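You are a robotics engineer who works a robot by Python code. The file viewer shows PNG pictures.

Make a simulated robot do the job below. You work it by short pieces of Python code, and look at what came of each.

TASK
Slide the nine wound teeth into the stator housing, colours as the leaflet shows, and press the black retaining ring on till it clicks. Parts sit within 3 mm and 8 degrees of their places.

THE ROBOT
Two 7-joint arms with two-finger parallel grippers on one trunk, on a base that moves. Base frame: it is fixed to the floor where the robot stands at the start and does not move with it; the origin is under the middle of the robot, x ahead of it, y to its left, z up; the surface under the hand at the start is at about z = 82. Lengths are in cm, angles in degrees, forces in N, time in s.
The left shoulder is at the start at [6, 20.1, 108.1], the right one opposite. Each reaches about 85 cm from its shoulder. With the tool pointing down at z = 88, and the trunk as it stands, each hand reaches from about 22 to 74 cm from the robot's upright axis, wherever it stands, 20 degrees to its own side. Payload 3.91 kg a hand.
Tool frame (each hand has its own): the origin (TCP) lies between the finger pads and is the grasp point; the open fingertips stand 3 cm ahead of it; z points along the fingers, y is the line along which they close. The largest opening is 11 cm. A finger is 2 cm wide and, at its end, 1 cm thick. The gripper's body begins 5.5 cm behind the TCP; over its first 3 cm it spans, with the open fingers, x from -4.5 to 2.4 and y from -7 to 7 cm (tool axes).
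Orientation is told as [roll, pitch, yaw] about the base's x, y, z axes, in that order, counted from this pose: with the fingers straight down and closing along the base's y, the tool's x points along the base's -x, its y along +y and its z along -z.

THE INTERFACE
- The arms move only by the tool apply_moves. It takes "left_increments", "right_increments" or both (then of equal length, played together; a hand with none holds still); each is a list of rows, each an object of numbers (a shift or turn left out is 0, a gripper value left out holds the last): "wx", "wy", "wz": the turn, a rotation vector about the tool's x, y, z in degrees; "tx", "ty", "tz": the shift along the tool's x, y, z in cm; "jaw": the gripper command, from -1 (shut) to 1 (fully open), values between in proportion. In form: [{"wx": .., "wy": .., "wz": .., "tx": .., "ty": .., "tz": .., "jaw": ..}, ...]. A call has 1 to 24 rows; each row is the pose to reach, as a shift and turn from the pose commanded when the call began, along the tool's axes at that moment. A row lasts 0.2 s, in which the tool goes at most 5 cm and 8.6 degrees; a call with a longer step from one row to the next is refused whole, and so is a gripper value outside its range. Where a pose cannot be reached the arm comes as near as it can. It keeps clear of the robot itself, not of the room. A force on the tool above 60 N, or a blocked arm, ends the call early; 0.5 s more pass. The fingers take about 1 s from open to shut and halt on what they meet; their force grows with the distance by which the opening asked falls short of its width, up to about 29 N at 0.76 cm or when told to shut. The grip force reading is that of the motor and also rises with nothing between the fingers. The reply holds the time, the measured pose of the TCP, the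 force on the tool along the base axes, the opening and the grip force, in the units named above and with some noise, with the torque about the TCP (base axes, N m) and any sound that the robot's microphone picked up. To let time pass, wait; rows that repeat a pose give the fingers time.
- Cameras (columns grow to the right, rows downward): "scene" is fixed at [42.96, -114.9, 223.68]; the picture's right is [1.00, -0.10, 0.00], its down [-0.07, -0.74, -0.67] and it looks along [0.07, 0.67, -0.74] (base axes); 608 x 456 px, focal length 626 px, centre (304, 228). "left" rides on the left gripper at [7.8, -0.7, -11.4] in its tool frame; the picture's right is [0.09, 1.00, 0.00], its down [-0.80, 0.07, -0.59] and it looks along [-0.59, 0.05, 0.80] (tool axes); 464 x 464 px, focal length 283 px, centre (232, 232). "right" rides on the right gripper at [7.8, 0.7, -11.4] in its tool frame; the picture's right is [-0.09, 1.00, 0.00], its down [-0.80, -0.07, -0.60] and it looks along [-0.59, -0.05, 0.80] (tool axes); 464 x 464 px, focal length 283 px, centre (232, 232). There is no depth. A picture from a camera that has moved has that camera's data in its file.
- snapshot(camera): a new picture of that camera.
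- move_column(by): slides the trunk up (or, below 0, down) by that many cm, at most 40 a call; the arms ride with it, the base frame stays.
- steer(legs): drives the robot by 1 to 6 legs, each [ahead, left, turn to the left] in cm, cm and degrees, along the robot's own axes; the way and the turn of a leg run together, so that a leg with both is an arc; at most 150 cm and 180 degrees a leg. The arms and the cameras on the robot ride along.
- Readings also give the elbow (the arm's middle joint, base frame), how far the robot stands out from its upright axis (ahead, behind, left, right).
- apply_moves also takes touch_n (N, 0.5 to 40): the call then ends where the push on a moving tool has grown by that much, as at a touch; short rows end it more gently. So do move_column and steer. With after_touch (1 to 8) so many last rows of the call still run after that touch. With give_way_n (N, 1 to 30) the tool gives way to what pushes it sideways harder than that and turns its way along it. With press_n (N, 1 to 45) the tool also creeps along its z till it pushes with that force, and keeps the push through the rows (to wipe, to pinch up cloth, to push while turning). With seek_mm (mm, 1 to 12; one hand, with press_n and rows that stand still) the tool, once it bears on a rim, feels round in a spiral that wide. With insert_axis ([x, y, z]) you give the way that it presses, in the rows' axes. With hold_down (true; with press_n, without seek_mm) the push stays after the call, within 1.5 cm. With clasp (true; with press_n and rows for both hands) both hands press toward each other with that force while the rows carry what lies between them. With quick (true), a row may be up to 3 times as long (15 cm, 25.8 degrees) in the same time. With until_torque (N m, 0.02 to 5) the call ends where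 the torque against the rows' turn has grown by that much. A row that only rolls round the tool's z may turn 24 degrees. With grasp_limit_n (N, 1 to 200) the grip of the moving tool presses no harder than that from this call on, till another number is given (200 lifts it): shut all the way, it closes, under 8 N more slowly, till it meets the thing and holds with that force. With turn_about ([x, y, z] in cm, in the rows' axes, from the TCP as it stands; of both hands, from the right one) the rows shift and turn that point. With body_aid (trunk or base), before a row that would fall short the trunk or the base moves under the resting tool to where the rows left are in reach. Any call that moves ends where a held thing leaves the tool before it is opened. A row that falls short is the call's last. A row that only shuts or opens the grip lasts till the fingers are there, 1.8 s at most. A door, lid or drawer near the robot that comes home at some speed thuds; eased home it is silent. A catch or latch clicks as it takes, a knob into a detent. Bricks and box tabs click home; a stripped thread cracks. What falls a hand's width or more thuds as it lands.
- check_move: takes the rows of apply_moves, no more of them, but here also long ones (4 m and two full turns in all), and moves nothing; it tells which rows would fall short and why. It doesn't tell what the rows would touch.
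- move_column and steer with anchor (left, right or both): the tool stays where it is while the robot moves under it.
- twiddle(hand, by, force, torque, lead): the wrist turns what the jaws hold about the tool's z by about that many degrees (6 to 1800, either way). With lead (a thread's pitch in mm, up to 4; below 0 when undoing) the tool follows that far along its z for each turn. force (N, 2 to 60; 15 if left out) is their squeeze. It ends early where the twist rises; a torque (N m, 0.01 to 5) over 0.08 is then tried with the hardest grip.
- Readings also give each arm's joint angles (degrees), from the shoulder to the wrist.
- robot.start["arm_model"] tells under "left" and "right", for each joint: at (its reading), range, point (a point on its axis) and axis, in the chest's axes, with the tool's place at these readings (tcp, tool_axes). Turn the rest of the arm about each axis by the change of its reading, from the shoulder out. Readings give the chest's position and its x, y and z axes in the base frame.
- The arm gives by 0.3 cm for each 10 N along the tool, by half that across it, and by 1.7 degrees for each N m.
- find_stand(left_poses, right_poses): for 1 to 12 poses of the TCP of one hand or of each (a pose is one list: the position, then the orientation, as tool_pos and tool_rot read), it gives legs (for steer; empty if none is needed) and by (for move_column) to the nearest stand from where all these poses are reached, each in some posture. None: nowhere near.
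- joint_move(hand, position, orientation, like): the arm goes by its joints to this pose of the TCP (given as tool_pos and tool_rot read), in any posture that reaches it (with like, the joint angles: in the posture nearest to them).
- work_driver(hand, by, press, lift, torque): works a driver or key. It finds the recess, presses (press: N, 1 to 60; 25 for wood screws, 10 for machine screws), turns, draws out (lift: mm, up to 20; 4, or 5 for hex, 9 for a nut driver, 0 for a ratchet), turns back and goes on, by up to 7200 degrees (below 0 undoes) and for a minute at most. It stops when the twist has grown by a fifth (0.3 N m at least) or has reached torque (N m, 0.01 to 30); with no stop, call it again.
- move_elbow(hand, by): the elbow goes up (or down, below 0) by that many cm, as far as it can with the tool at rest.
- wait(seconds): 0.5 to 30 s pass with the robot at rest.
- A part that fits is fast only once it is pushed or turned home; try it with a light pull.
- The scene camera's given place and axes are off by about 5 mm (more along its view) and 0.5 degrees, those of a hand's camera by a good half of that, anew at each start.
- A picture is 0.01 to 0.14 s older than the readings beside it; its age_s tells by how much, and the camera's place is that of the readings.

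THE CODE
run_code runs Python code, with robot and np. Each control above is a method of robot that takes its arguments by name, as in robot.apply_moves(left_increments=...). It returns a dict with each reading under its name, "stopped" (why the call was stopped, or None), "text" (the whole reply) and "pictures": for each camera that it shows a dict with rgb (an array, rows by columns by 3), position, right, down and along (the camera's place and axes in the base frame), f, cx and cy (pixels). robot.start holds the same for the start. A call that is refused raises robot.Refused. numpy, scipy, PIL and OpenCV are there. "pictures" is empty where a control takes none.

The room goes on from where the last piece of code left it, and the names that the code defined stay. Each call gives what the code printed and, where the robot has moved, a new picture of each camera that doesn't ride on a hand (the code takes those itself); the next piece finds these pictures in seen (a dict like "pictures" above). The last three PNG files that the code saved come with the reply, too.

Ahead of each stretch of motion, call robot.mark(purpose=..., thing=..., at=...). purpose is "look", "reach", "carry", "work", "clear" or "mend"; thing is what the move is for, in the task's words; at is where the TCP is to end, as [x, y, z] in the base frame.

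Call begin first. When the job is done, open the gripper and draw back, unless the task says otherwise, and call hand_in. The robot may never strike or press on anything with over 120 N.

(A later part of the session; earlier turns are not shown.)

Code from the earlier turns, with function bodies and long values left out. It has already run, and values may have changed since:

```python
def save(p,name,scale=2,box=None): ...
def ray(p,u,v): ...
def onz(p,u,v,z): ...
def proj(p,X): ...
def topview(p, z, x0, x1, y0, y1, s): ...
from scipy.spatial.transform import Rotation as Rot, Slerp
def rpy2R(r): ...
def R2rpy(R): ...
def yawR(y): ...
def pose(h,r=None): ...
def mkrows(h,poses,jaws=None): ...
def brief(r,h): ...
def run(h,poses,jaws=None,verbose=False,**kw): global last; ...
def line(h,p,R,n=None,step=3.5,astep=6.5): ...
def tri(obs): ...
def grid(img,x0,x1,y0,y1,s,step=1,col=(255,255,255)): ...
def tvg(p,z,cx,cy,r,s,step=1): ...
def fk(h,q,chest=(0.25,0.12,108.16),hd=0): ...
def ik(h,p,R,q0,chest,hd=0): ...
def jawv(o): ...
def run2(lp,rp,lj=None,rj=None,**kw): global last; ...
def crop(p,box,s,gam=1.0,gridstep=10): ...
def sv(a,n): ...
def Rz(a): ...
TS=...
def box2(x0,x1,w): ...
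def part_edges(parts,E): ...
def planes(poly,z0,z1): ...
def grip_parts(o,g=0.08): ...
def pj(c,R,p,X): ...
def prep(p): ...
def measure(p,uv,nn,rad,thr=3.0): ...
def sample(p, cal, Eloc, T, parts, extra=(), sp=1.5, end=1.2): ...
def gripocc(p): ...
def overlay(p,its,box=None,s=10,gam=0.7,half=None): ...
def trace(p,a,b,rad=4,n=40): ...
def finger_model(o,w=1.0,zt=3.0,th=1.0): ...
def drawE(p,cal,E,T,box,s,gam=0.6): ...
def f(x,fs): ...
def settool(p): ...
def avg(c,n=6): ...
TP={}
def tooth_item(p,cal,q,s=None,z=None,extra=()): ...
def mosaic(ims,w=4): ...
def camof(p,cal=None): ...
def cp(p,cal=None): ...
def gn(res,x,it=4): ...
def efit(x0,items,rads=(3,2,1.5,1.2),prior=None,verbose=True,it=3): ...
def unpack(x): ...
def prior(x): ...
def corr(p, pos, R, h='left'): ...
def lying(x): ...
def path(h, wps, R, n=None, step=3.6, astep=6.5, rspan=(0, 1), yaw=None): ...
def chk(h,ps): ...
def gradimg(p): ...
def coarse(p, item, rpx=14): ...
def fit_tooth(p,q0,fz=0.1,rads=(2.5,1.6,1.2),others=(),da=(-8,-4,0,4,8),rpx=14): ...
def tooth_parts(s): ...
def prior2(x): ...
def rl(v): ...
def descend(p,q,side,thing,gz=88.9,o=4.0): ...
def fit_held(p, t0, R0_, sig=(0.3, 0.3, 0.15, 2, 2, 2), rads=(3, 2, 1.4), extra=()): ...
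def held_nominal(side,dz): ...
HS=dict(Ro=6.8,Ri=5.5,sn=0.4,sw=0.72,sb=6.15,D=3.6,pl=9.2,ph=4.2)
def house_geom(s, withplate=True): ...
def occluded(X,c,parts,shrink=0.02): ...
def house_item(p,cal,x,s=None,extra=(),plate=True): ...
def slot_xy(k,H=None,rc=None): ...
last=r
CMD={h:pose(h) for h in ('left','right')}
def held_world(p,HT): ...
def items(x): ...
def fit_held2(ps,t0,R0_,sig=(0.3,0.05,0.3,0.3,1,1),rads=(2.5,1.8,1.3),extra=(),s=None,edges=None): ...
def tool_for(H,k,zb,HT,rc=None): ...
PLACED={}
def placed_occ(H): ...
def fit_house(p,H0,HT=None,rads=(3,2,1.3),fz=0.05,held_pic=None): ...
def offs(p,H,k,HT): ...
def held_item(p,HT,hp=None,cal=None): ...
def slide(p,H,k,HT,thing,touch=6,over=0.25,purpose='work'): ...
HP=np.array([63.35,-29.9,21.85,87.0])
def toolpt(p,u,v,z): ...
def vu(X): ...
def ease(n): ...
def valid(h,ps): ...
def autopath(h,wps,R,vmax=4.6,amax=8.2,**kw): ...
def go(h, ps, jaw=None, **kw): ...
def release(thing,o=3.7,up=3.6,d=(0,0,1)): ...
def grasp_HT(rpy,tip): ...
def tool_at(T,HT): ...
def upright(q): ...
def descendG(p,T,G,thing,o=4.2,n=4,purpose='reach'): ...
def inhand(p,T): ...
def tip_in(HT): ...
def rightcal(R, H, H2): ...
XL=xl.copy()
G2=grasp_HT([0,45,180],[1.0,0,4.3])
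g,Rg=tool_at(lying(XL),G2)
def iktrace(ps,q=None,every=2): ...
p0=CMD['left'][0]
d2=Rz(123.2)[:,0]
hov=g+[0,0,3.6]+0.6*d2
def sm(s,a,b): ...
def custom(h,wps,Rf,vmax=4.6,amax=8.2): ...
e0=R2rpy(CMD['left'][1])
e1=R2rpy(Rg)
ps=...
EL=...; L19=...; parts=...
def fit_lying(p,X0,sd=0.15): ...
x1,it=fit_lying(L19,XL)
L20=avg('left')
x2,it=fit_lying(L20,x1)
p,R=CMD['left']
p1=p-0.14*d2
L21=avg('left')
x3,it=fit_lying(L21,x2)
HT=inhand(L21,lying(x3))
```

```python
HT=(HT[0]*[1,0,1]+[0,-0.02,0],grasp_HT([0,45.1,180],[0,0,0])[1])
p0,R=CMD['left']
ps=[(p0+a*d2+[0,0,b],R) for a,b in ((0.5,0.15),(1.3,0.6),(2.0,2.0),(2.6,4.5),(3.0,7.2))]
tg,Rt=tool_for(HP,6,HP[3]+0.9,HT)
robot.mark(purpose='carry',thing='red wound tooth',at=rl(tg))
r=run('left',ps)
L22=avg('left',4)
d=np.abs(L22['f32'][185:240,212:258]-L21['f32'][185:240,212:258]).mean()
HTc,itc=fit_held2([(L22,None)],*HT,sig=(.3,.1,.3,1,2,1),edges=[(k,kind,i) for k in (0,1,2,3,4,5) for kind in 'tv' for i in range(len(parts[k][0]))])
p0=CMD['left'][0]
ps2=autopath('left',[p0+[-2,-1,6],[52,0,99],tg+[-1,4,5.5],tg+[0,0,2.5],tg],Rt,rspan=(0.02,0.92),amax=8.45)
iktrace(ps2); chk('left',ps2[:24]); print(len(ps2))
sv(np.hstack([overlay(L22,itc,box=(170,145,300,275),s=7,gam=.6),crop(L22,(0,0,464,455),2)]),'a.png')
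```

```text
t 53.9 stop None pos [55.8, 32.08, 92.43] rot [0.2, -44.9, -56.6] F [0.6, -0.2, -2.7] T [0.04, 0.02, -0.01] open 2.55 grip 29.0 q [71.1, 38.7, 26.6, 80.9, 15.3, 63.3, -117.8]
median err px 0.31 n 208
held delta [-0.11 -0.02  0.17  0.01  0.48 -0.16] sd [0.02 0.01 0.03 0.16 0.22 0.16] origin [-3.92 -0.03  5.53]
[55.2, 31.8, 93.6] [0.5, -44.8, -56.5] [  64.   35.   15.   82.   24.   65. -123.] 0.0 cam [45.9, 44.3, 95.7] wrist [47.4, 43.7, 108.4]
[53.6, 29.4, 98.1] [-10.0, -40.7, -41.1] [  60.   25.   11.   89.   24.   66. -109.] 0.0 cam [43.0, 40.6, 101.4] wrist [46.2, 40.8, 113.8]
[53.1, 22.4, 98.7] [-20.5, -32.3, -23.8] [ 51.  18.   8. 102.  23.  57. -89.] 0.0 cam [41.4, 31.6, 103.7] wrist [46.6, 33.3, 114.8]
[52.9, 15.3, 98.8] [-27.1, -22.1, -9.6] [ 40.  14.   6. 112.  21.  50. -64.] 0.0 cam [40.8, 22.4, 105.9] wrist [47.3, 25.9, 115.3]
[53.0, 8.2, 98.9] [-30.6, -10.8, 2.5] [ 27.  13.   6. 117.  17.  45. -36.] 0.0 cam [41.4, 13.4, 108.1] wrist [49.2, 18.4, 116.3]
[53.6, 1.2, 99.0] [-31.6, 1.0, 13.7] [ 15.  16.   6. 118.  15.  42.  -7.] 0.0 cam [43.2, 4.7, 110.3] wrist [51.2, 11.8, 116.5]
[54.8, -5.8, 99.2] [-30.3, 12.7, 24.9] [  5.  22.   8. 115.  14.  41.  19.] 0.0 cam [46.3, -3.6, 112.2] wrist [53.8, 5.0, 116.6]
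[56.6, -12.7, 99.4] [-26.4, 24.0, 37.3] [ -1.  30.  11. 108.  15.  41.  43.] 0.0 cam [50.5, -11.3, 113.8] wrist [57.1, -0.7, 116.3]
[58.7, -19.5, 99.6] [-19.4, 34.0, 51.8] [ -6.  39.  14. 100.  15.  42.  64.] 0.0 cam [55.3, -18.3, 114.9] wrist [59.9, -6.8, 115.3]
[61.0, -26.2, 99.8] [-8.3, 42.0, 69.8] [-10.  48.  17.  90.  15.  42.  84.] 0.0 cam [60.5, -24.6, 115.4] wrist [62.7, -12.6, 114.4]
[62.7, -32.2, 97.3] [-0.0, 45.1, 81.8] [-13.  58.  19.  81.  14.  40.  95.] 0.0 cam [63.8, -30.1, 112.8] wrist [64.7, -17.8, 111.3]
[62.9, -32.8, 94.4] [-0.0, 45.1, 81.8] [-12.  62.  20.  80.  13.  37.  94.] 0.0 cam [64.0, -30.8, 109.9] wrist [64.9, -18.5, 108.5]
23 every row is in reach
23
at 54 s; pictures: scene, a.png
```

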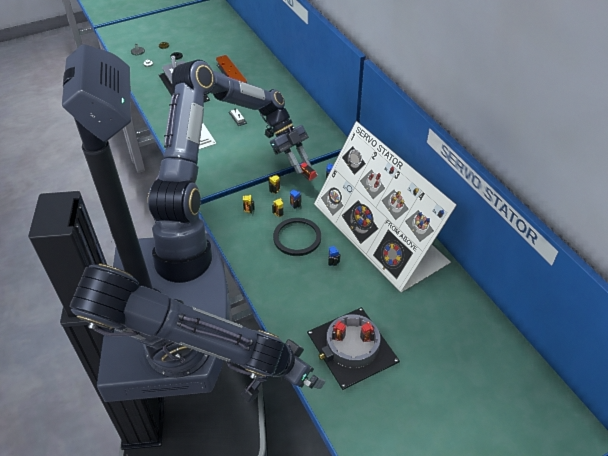

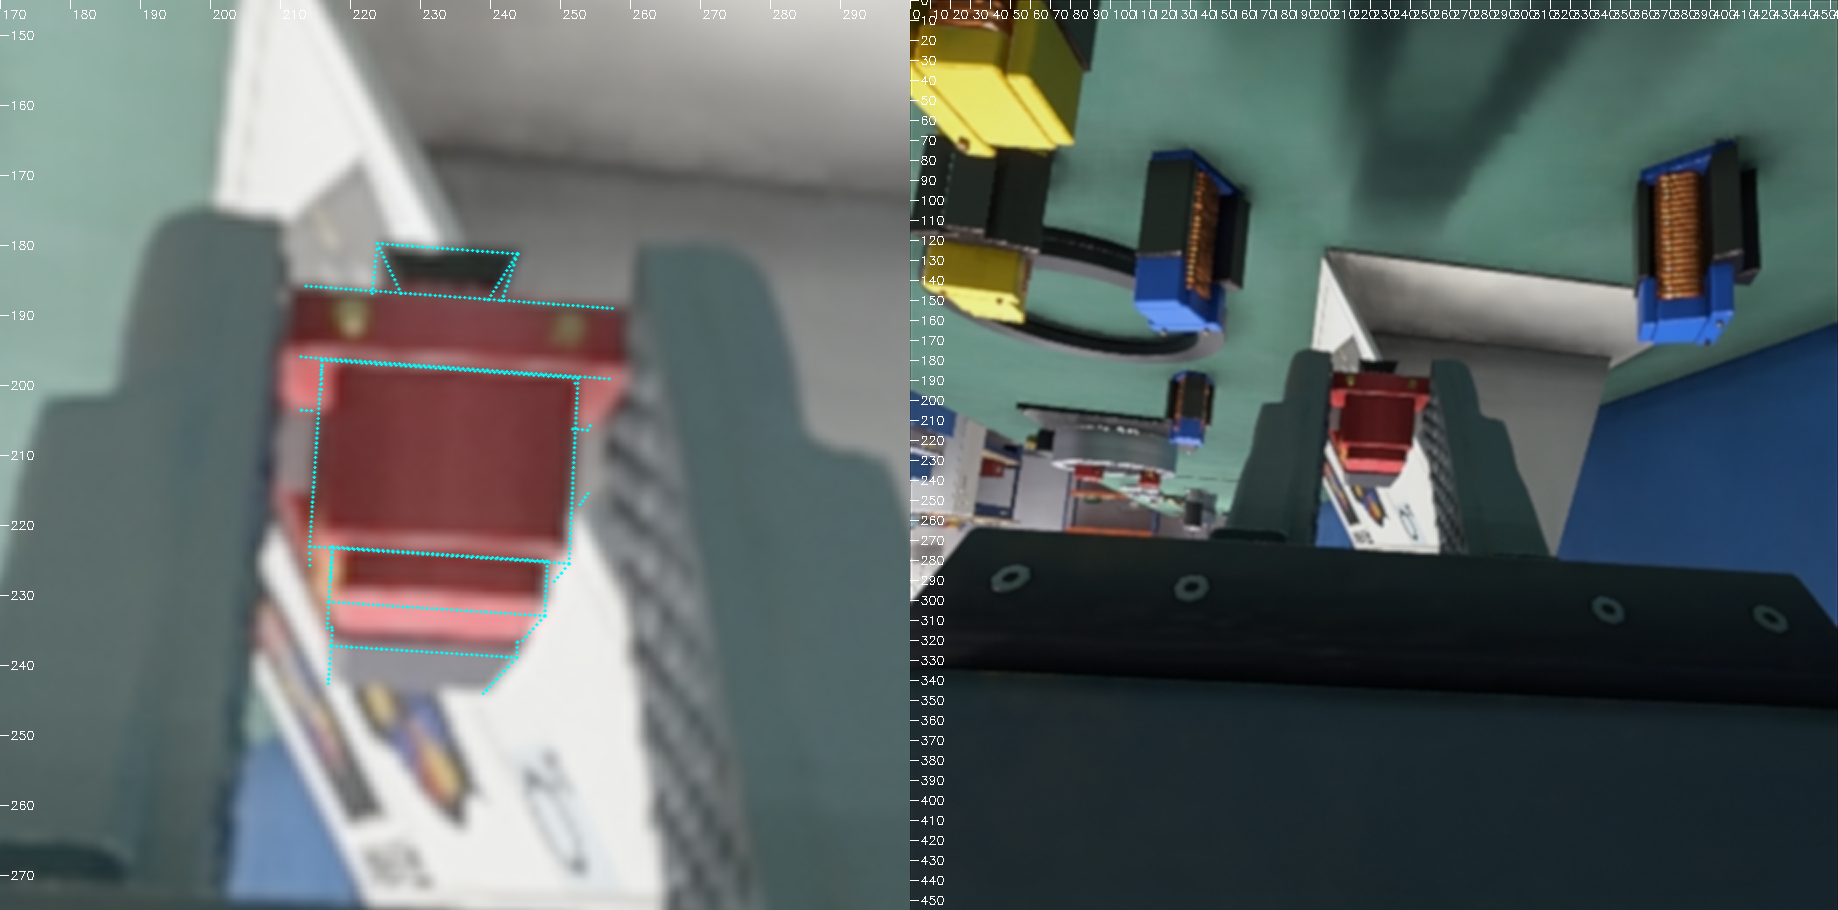

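```python
r=go('left',ps2)
L23=avg('left'); R11=avg('right')
H,it=fit_house(L23,HP,HT,rads=(5,3,2,1.3)); offs(L23,H,6,HT)
H2,it2=fit_house(R11,np.r_[63.36,-30.1,H[2],H[3]-0.03],HT,held_pic=L23,fz=0.03)
cr=rightcal(R11,H,H2)
EA=[(k,kind,i) for k in (0,1,2,3,4,5) for kind in 'tv' for i in range(len(parts[k][0])) if not(k==1 and (kind=='v' or i%2))]+[(k,'b',i) for k in (3,4,7) for i in range(len(parts[k][0]))]
HTb,itb=fit_held2([(L23,None),(R11,cr)],*HT,sig=(.3,.05,.3,1,2,1),edges=EA)
print(tip_in(HTb)); offs(L23,H,6,HTb)
sv(overlay(L23,it+itb,box=(100,100,370,290),s=5,gam=.7),'a.png')
sv(np.hstack([overlay(R11,itb,box=(195,160,260,230),s=14,gam=.7),crop(R11,(195,160,260,230),14,.7)]),'b.png')
```

```text
t 59.5 stop None pos [62.88, -32.74, 94.32] rot [0.2, 45.2, 81.6] F [0.1, -0.3, -0.7] T [0.03, -0.03, 0.01] open 2.55 grip 28.9 q [-17.5, 60.1, 11.0, 80.1, 25.6, 39.0, 85.6]
median err px 0.1 n 74
house [ 63.3  -29.96  22.02  87.  ] sd [0.02 0.02 0.32 0.03]
tooth vs slot: radial,tangential,foot above rim [-0.16 -0.1   0.85] angles [-0.1 -0.2 -0.4]
median err px 0.15 n 248
house [ 63.38 -30.09  21.75  86.97] sd [0.02 0.02 0.18 0.02]
median err px 0.55 n 393
held delta [-0.04  0.02  0.11 -0.17  0.21 -0.14] sd [0.01 0.01 0.01 0.14 0.19 0.15] origin [-3.86  0.02  5.45]
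(array([ 1.01, -0.  ,  4.46]), array([ -0.3,  44.9, 179.8]))
tooth vs slot: radial,tangential,foot above rim [-0.09 -0.14  0.75] angles [-0.3 -0.4 -0.4]
at 60 s; pictures: scene, a.png, b.png
```

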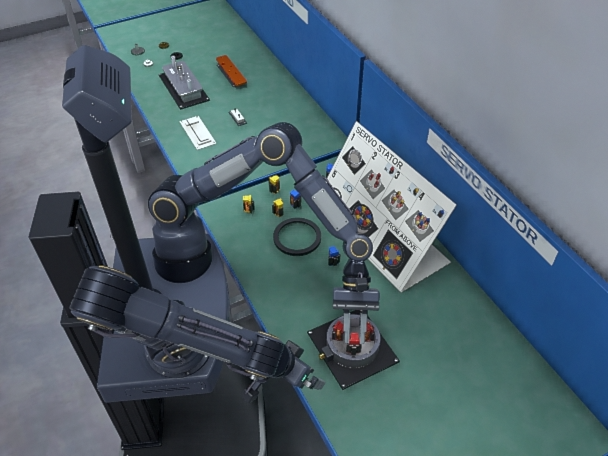

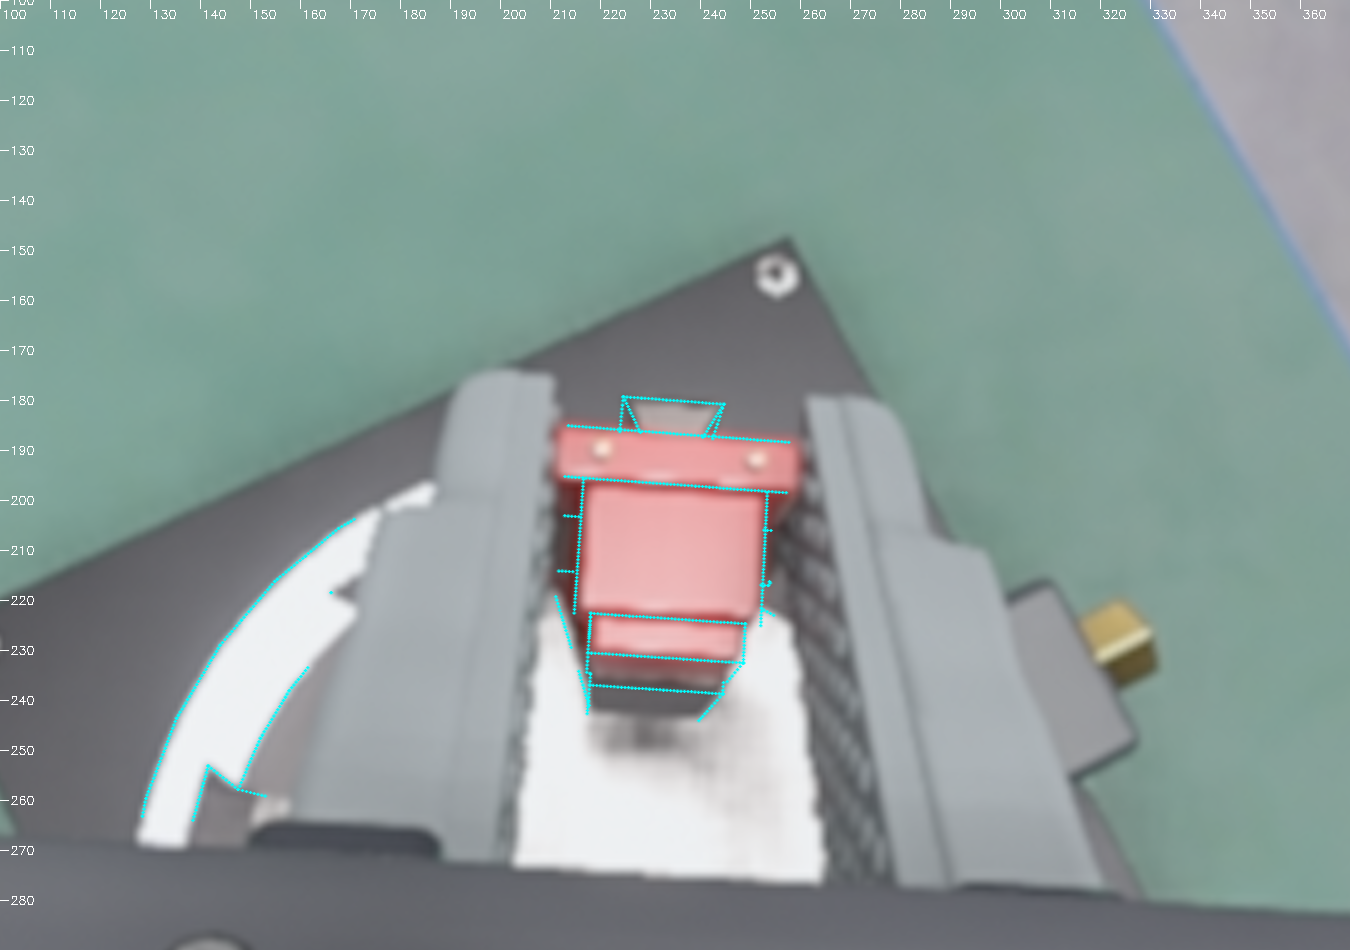

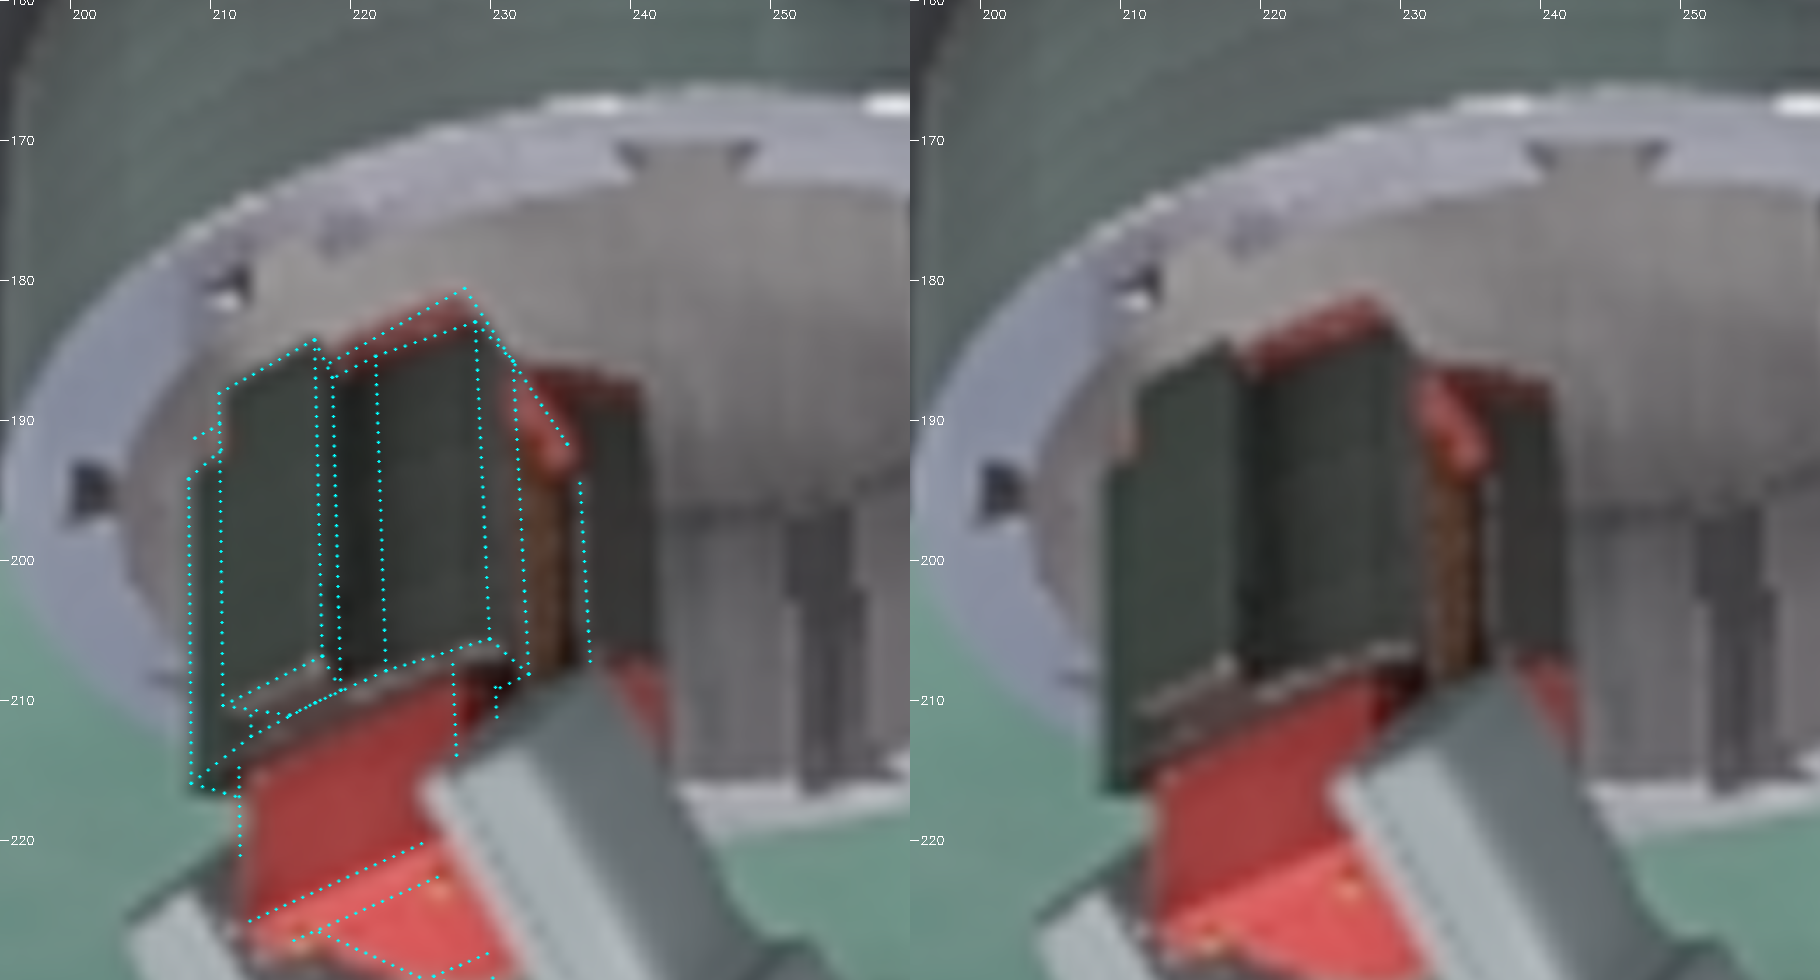

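```python
HT=(0.7*HTb[0]+0.3*HT[0],HTb[1]); offs(L23,H,6,HT)
def slide(p,H,k,HT,thing,touch=6,over=0.3,purpose='work'):
    pc,Rc=corr(p,*tool_for(H,k,H[3]-HS['D']-over,HT)); p0=CMD['left'][0]; dz=p0[2]-pc[2]
    foot=held_world(p,HT)[0][2]-H[3]
    zs=([-0.03,0.0,0.15,0.4] if foot<-0.2 else list((foot+0.6)*np.array([0.1,0.35,0.65,1])))
    zs=zs+list(np.linspace(zs[-1],dz,8)[1:])
    ps=[(np.r_[pc[:2],p0[2]-z],Rc) for z in zs]
    robot.mark(purpose=purpose,thing=thing,at=rl(pc+[0,0,over]))
    z0=last['left_tool_pos'][2]
    r=run('left',ps,touch_n=touch)
    print('went down',round(z0-r['left_tool_pos'][2],2),'of',round(dz-over,2)); 
    print([l for l in r['text'].split('\n') if 'sound' in l.lower() or 'heard' in l.lower() or 'click' in l.lower()])
    return r
r=slide(L23,H,6,HT,'red wound tooth')
L24=avg('left'); R12=avg('right')
H,it=fit_house(L24,H,HT); offs(L24,H,6,HT)
sv(np.hstack([overlay(L24,it+[held_item(L24,HT)],box=(90,80,340,290),s=4,gam=.7),crop(R12,(190,150,290,234),10,.7)[:,:990]]),'a.png')
```

```text
tooth vs slot: radial,tangential,foot above rim [-0.11 -0.13  0.78] angles [-0.3 -0.4 -0.4]
t 62.5 stop stopped in row 11 (left hand): the force on the tool changed by as much as was asked; the commanded pose now lies on the row's line, as far along as the tool got pos [63.06, -33.04, 89.88] rot [0.0, 44.6, 82.1] F [0.4, -0.6, 0.0] T [0.0, -0.03, 0.02] open 2.55 grip 29.0 q [-16.1, 65.2, 11.3, 79.4, 25.9, 35.3, 82.4]
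went down 4.44 of 4.39
[]
median err px 0.15 n 375
house [ 63.35 -30.06  21.76  87.07] sd [0.   0.01 0.07 0.01]
tooth vs slot: radial,tangential,foot above rim [-0.06  0.01 -3.64] angles [-0.2  0.1  0.2]
at 63 s; pictures: scene, a.png
```

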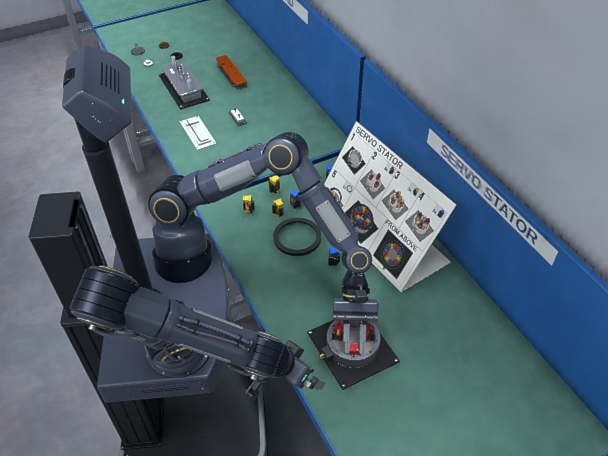

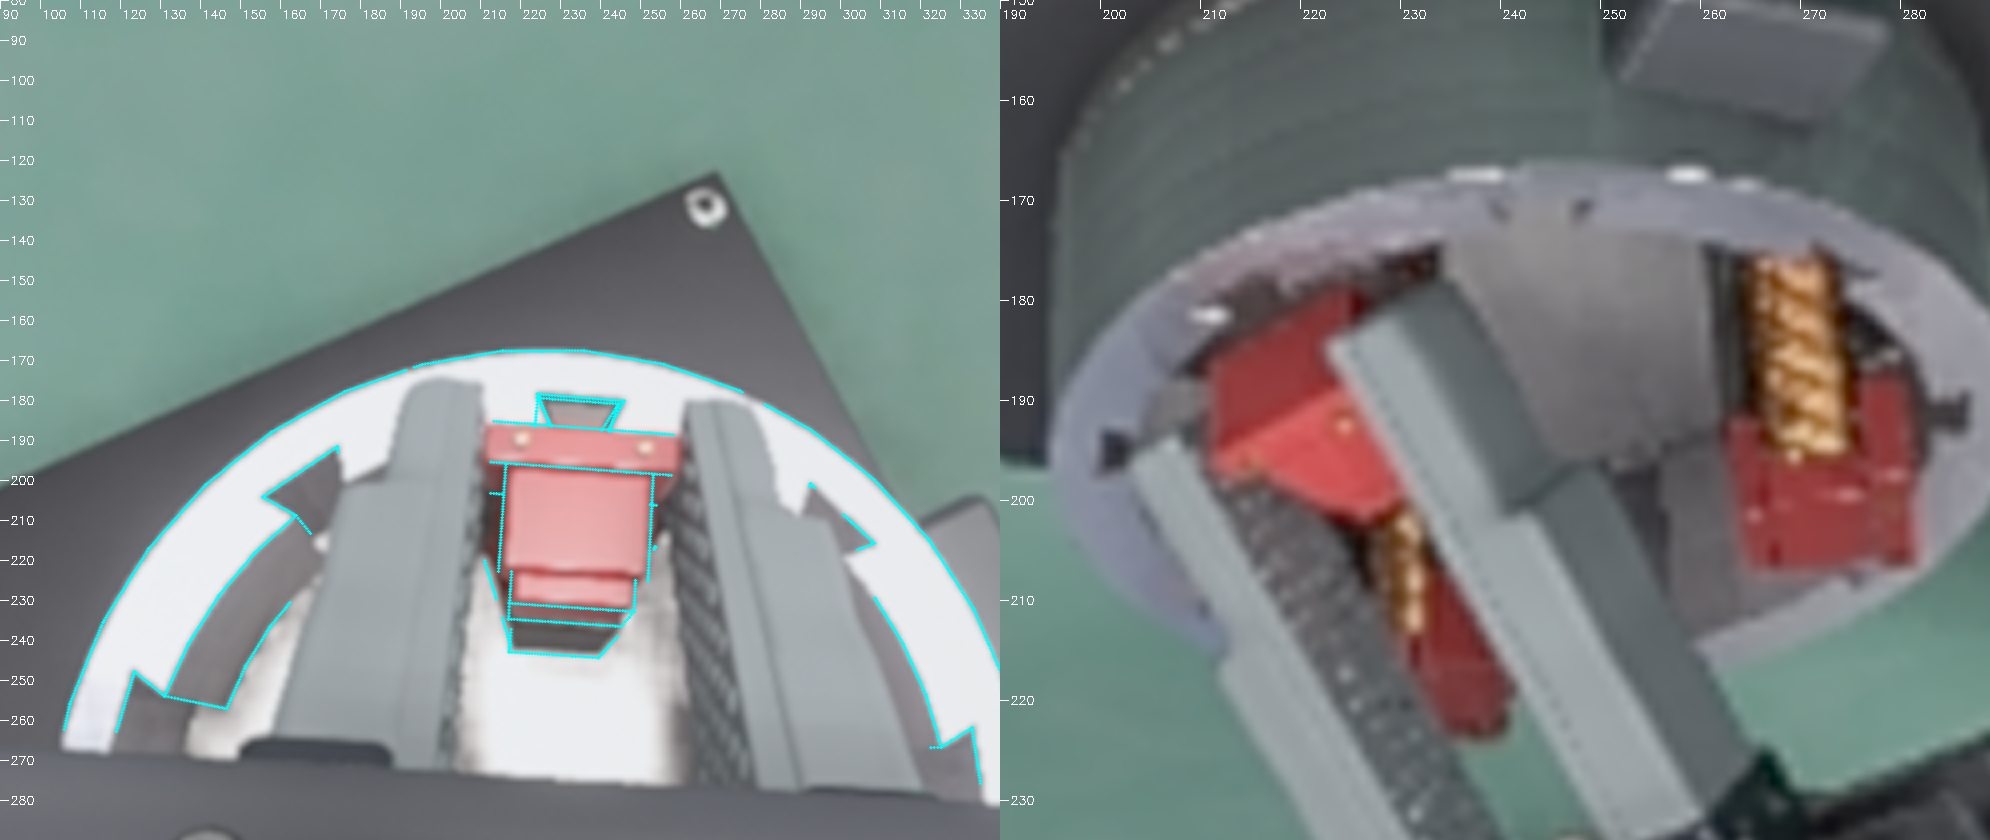

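```python
PLACED[6]='red'; HP=np.array([63.39,-29.95,21.85,87.0])
def Gstd(side,pitch=0): return grasp_HT([0,pitch,-90*side],[0,0,3.95 if pitch==0 else 4.0])
def reach(name,side,thing,wps,pitch=0,dyaw=None,rspan=(0.05,0.85)):
    G=Gstd(side,pitch); g,Rg=tool_at(upright(TP[name]),G); hov=g+[0,0,3.1]; p0=CMD['left'][0]
    ps=autopath('left',wps+[hov+[0,0,2.8],hov],Rg,rspan=rspan,yaw=dyaw)
    assert chk('left',ps[:24])
    robot.mark(purpose='reach',thing=thing,at=rl(hov))
    r=go('left',ps,jaw=jawv(3.9)); assert r['stopped'] is None
    P=avg('left'); q,it=fit_tooth(P,TP[name],fz=0.02); print(q.round(2),'moved',(q[:3]-TP[name]).round(2))
    return G,P,q,it
def grab(P,q,it,G,thing):
    ims=[overlay(P,it,s=5,half=60)]; HT=None
    if efit.med<0.6:
        r=descendG(P,upright(q),G,thing,o=3.9)
        Pa=avg('left'); q2,it=fit_tooth(Pa,q,fz=0.01,da=(0,),rpx=5); ims.append(overlay(Pa,it,s=5,half=60))
        Ha=inhand(Pa,upright(q2)); d=tip_in(Ha)[0]-tip_in(G)[0]; da=Rot.from_matrix(Ha[1].T@G[1]).as_rotvec(degrees=True); print('tip error',d.round(2),da.round(1))
        if r['stopped'] is None and efit.med<0.6 and np.abs(d).max()<0.4:
            p,R=CMD['left']; sh=-Rz(q2[2])@np.r_[d[:2],0]
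            if np.abs(d[:2]).max()>0.06 or abs(da[2])>1:
                R=Rz(-da[2])@R; r=run('left',[(p+sh,R),(p+sh,R)],[jawv(3.9),-1])
            else: r=run('left',[(p,R)],[-1])
            Pb=avg('left'); q3,it=fit_tooth(Pb,q2,fz=0.01,da=(0,),rpx=4); ims.append(overlay(Pb,it,s=5,half=60))
            HT=inhand(Pb,upright(q3)); print('tip in tooth',tip_in(HT)); grab.pic=Pb
    sv(np.hstack(ims),'a.png'); return HT
r=release('red wound tooth',o=3.3,up=3.6)
R13=avg('right',4); sv(crop(R13,(190,150,300,235),7,.7),'b.png')
p0=CMD['left'][0]
G,P,q,it=reach('y1',-1,'yellow wound tooth',[p0+[-1.5,4,3.5],[46,8,96.5]])
HT=grab(P,q,it,G,'yellow wound tooth')
```

```text
t 64.6 stop None pos [62.9, -32.87, 93.65] rot [-0.6, 44.6, 81.7] F [0.2, -0.3, 0.1] T [0.01, 0.0, -0.01] open 3.34 grip 0.0 q [-18.1, 60.7, 10.4, 80.4, 25.9, 37.5, 85.3]
17 every row is in reach
t 69.0 stop None pos [38.32, 23.03, 91.74] rot [-0.2, 0.1, 81.9] F [0.9, -0.2, 0.1] T [-0.04, -0.04, -0.01] open 3.93 grip 0.1 q [9.3, 7.9, -36.3, 130.5, -18.4, 30.0, 52.1]
median err px 0.32 n 287
score 10.8 shift [-0.   -0.07]
[38.31 22.82 -7.65 81.98] moved [ 0.01 -0.1   0.23]
t 70.6 stop None pos [38.33, 22.76, 89.0] rot [-0.2, 0.2, 82.4] F [1.0, 0.9, 0.3] T [0.0, 0.0, 0.0] open 3.93 grip 0.0 q [13.3, 14.3, -34.7, 131.1, -13.9, 23.1, 48.5]
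median err px 0.45 n 314
score 10.8 shift [-0.09  0.31]
tip error [ 0.1  -0.09 -0.01] [-0.1 -0.1 -0.1]
t 71.5 stop None pos [38.22, 22.96, 89.01] rot [-0.2, 0.2, 82.4] F [0.2, -0.5, 0.5] T [-0.06, -0.06, -0.02] open 2.33 grip 28.6 q [13.5, 14.1, -34.7, 131.0, -13.9, 23.3, 48.1]
median err px 0.45 n 229
score 10.7 shift [-0.01 -0.12]
tip in tooth (array([-0.  ,  0.05,  3.92]), array([-0.1,  0.2, 90.5]))
at 72 s; pictures: scene, b.png, a.png
```

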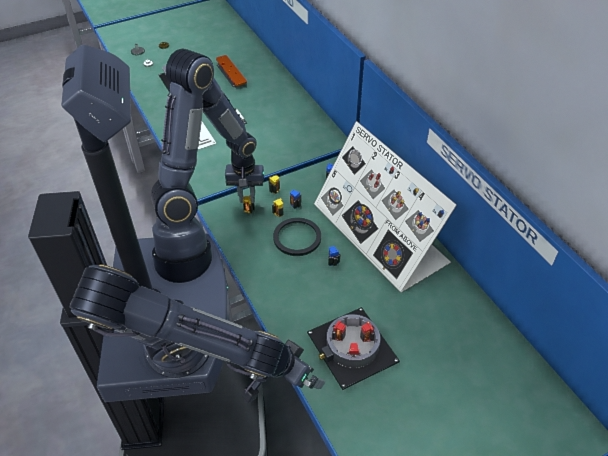

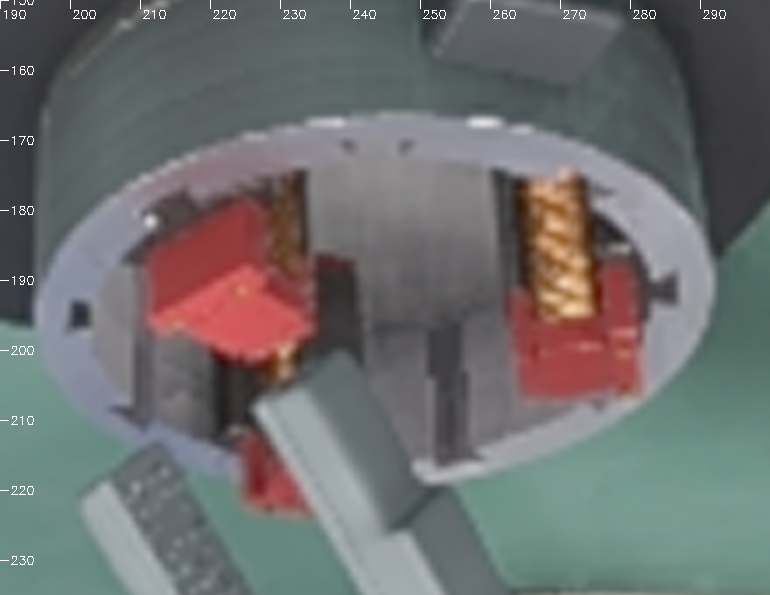

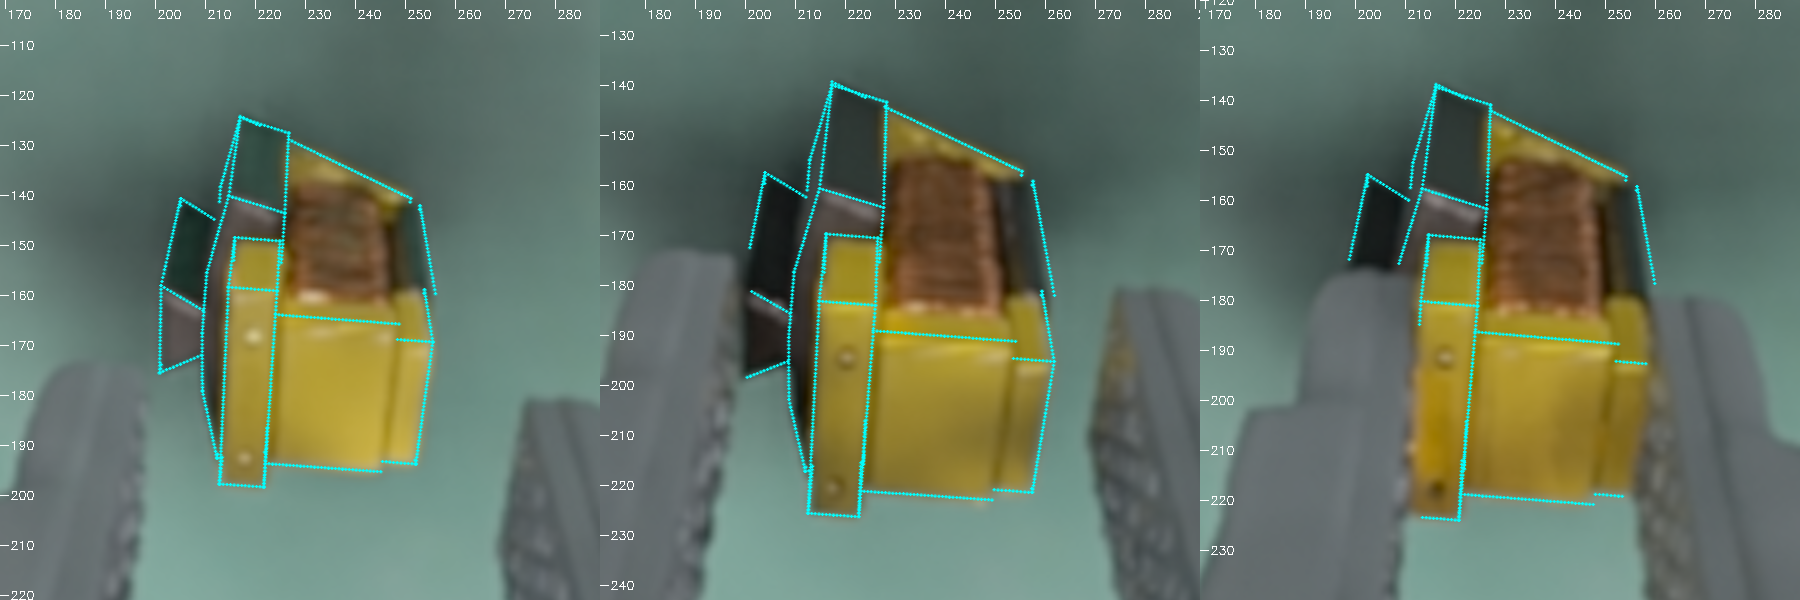

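```python
def carry(k,HT,thing,wps,hz=2.1,dyaw=None,rspan=(0.1,0.85)):
    tg,Rt=tool_for(HP,k,HP[3]+hz,HT); p0=CMD['left'][0]
    u=(wps[-1]-tg)[:2] if len(wps) else (p0-tg)[:2]; u=u/np.linalg.norm(u)
    ps=autopath('left',[p0+[0,0,8.3]]+wps+[tg+np.r_[4*u,2.2],tg+[0,0,1.2],tg],Rt,rspan=rspan,yaw=dyaw)
    assert chk('left',ps[:24])
    robot.mark(purpose='carry',thing=thing,at=rl(tg))
    r=go('left',ps); assert r['stopped'] is None
    P=avg('left')
    H,it=fit_house(P,HP,HT,rads=(5,3,2,1.3)); hm=efit.med
    HTc,itc=fit_held2([(P,None)],*HT,sig=(.1,.05,.02,.3,.3,.5),rads=(2,1.5,1.2))
    d,a=offs(P,H,k,HT)
    ok=hm<0.4 and np.abs(d[:2]).max()<0.5 and np.abs(HTc[0]-HT[0]).max()<0.1 and abs(H[2]-21.85)<0.5
    sv(overlay(P,it+[held_item(P,HT)],box=(60,20,420,290),s=3.5,gam=.7),'a.png')
    return ok,P,H,HTc
def insert(P,H,k,HT,thing):
    r=slide(P,H,k,HT,thing)
    P2=avg('left'); Rr=avg('right',4)
    H,it=fit_house(P2,H,HT); d,a=offs(P2,H,k,HT)
    sv(np.hstack([overlay(P2,it+[held_item(P2,HT)],box=(110,60,360,285),s=4,gam=.7),crop(Rr,(190,145,300,245),9,.7)]),'b.png')
    return P2,H,d
ok,P,H,HTc=carry(7,HT,'yellow wound tooth',[np.array([52,-2,97.8])])
if ok:
    HT=((HT[0]+HTc[0])/2,HT[1]); P2,H,d=insert(P,H,7,HT,'yellow wound tooth')
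```

```text
18 every row is in reach
t 76.2 stop None pos [65.48, -33.16, 96.04] rot [-0.4, -0.1, 32.5] F [-1.8, -0.4, -1.3] T [0.01, 0.03, -0.03] open 2.33 grip 29.0 q [-38.0, 69.5, 2.6, 51.6, -18.6, 72.4, 79.4]
median err px 0.21 n 700
house [ 63.28 -29.98  21.93  87.02] sd [0.   0.   0.05 0.01]
median err px 0.48 n 224
held delta [-0.02 -0.    0.   -0.04 -0.02  0.04] sd [0.01 0.   0.   0.06 0.06 0.09] origin [0.02 0.01 6.92]
tooth vs slot: radial,tangential,foot above rim [-0.13 -0.02  2.12] angles [ 0.1 -0.2  0.1]
t 79.6 stop stopped in row 11 (left hand): the force on the tool changed by as much as was asked; the commanded pose now lies on the row's line, as far along as the tool got pos [65.45, -33.41, 90.49] rot [-0.5, 0.1, 32.4] F [0.0, 0.0, -0.7] T [-0.02, 0.02, -0.02] open 2.33 grip 28.9 q [-36.9, 74.1, 1.7, 53.1, -18.9, 66.1, 79.6]
went down 5.55 of 5.74
[]
median err px 0.2 n 855
house [ 63.48 -30.    21.87  86.95] sd [0.   0.   0.04 0.  ]
tooth vs slot: radial,tangential,foot above rim [-0.   -0.04 -3.48] angles [ 0.1 -0.3  0.1]
at 80 s; pictures: scene, a.png, b.png
```

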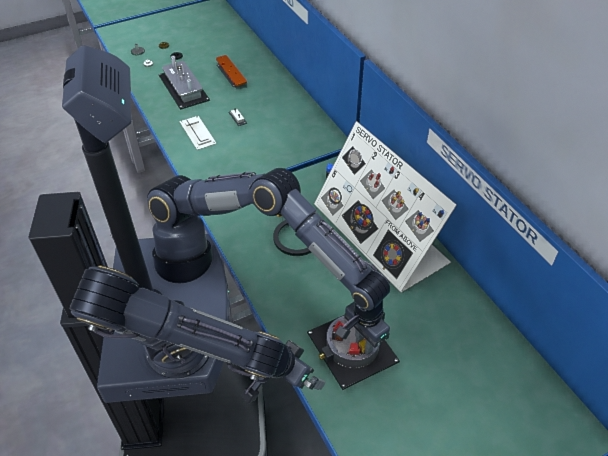

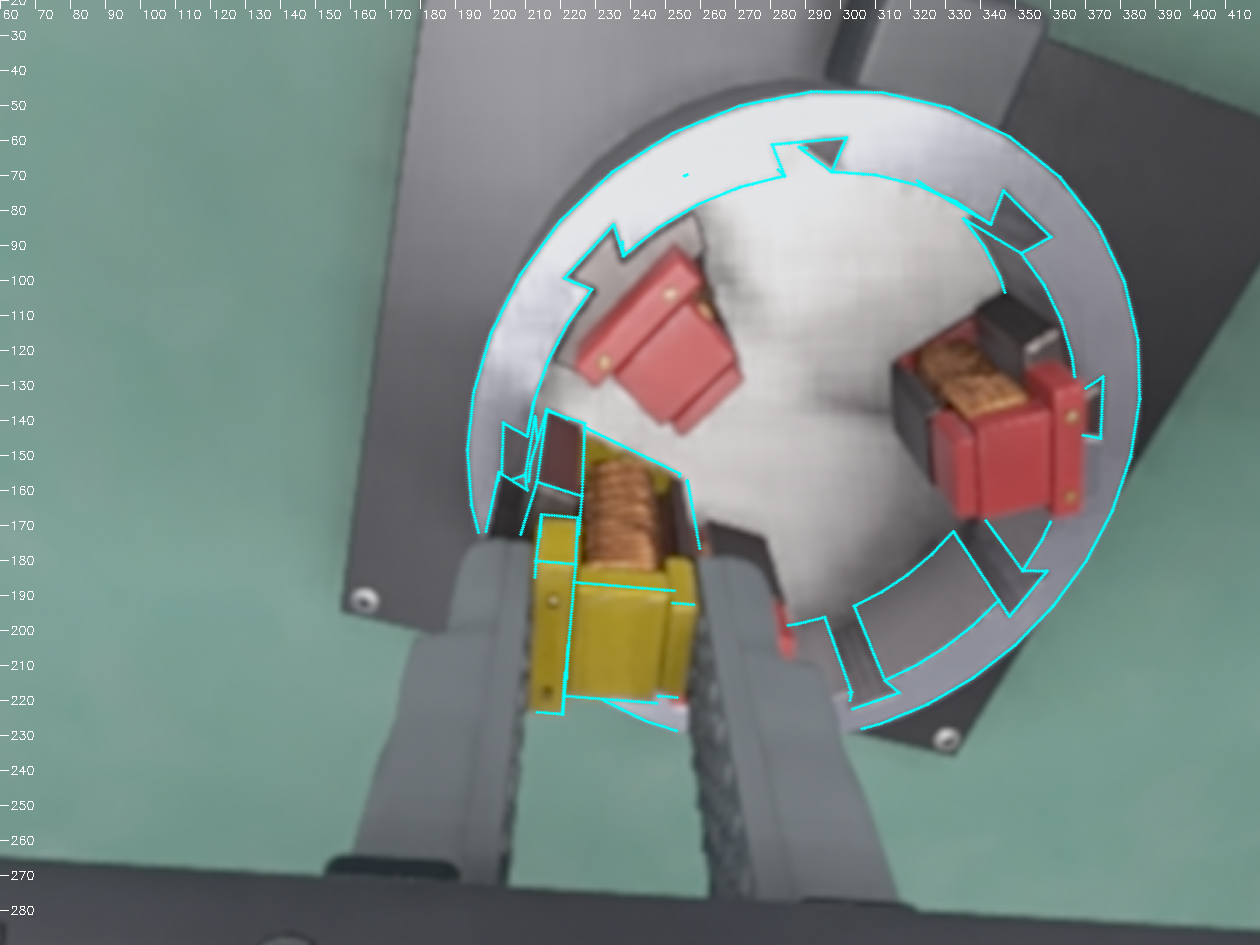

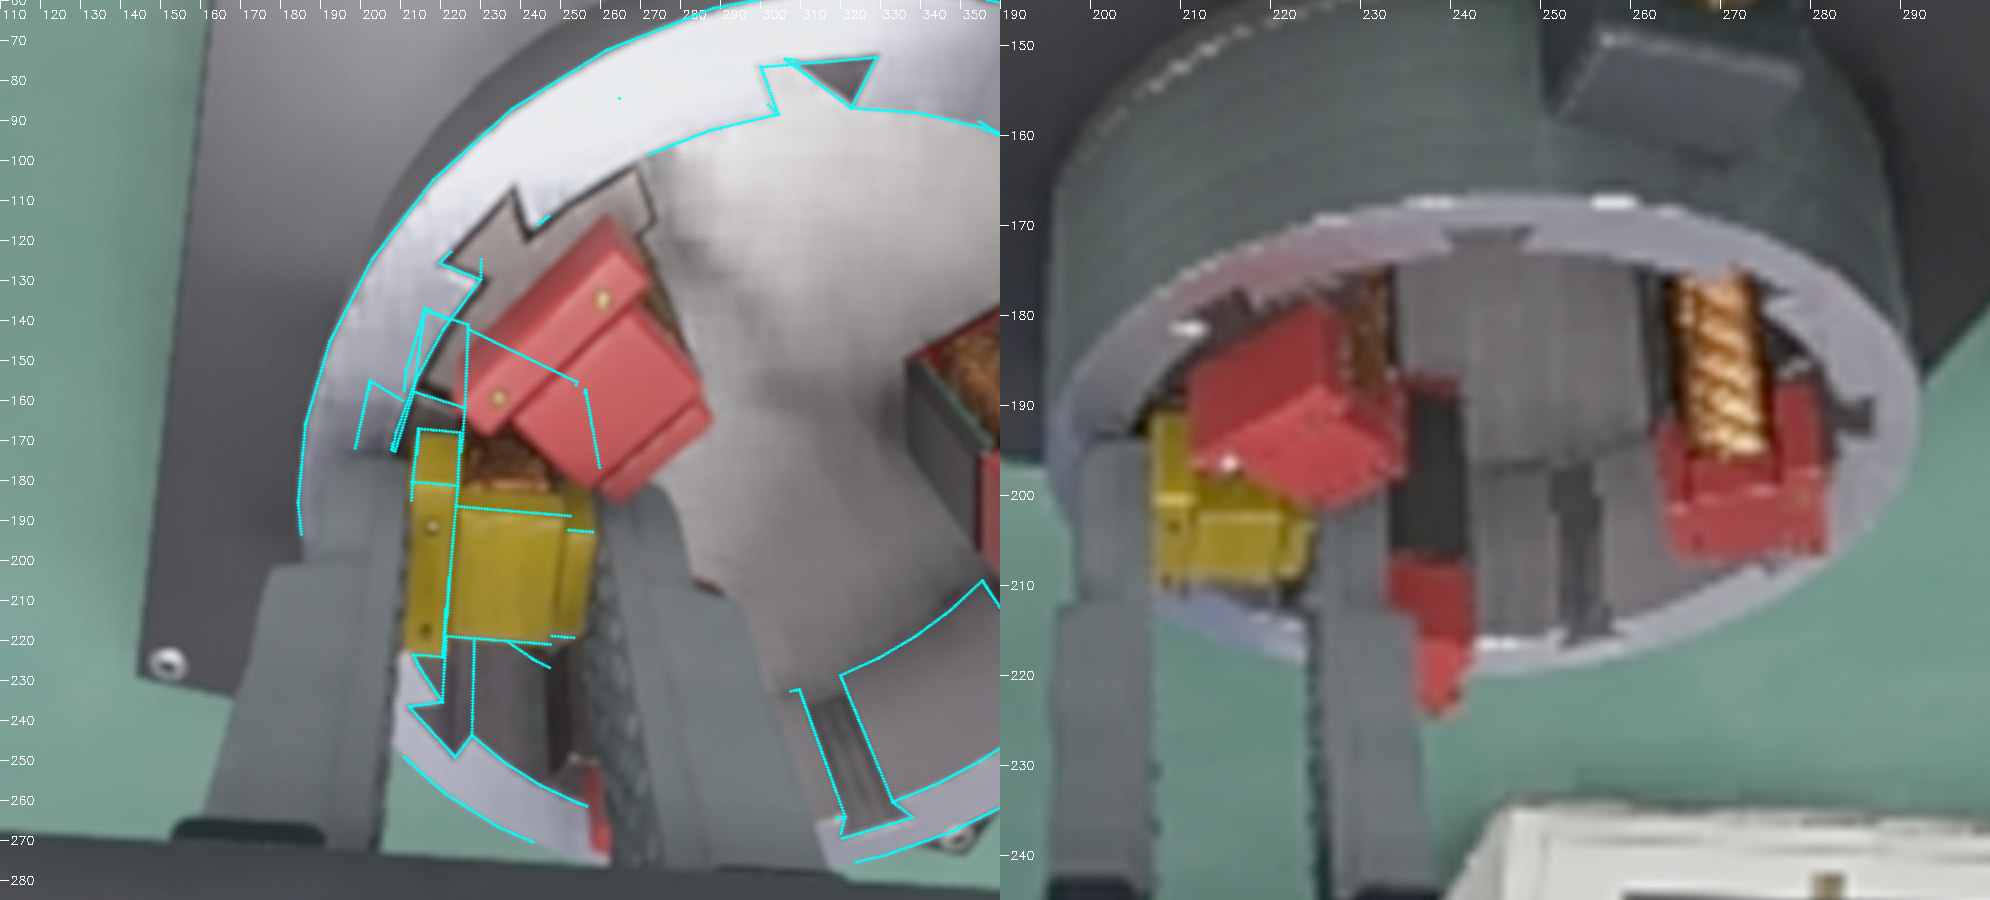

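```python
PLACED[7]='yellow'
r=release('yellow wound tooth',o=3.4,up=3.4)
Rr=avg('right',4); sv(crop(Rr,(190,150,300,235),7,.7),'b.png')
p0=CMD['left'][0]
G,P,q,it=reach('y3',1,'yellow wound tooth',[p0+[-1.5,4,2.2],[52,3,95.5]])
HT=grab(P,q,it,G,'yellow wound tooth')
```

```text
t 81.3 stop None pos [65.61, -33.5, 93.82] rot [-0.5, 0.1, 32.4] F [-0.3, 0.8, 0.2] T [0.01, 0.03, 0.02] open 3.35 grip 0.1 q [-37.8, 71.6, 1.9, 51.6, -18.3, 70.2, 79.2]
16 every row is in reach
t 85.5 stop None pos [48.2, 20.06, 92.17] rot [0.1, 0.3, 23.8] F [0.3, -0.6, 0.0] T [0.03, -0.03, 0.04] open 3.97 grip 0.1 q [15.4, 17.3, -13.2, 118.5, -23.3, 37.7, 14.0]
median err px 0.38 n 265
score 11.1 shift [-0.2  -0.19]
[ 47.9   19.86 114.15  81.99] moved [-0.15 -0.21  0.05]
t 87.3 stop None pos [48.0, 20.01, 88.96] rot [0.0, -0.1, 23.9] F [0.3, -0.1, -0.2] T [-0.02, -0.01, -0.01] open 3.97 grip 0.0 q [16.9, 22.2, -14.1, 119.7, -24.0, 30.7, 14.3]
median err px 0.42 n 295
score 10.5 shift [-0.03  0.17]
tip error [-0.06 -0.02 -0.02] [ 0.   0.  -0.3]
t 88.0 stop None pos [47.98, 20.04, 89.0] rot [0.1, 0.0, 23.9] F [0.1, 0.6, 0.4] T [-0.01, 0.0, 0.0] open 2.36 grip 29.2 q [17.0, 22.2, -14.0, 119.6, -24.0, 30.9, 14.2]
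median err px 0.51 n 204
score 10.3 shift [0. 0.]
tip in tooth (array([0.  , 0.01, 3.96]), array([ -0. ,   0.1, -90.3]))
at 88 s; pictures: scene, b.png, a.png
```

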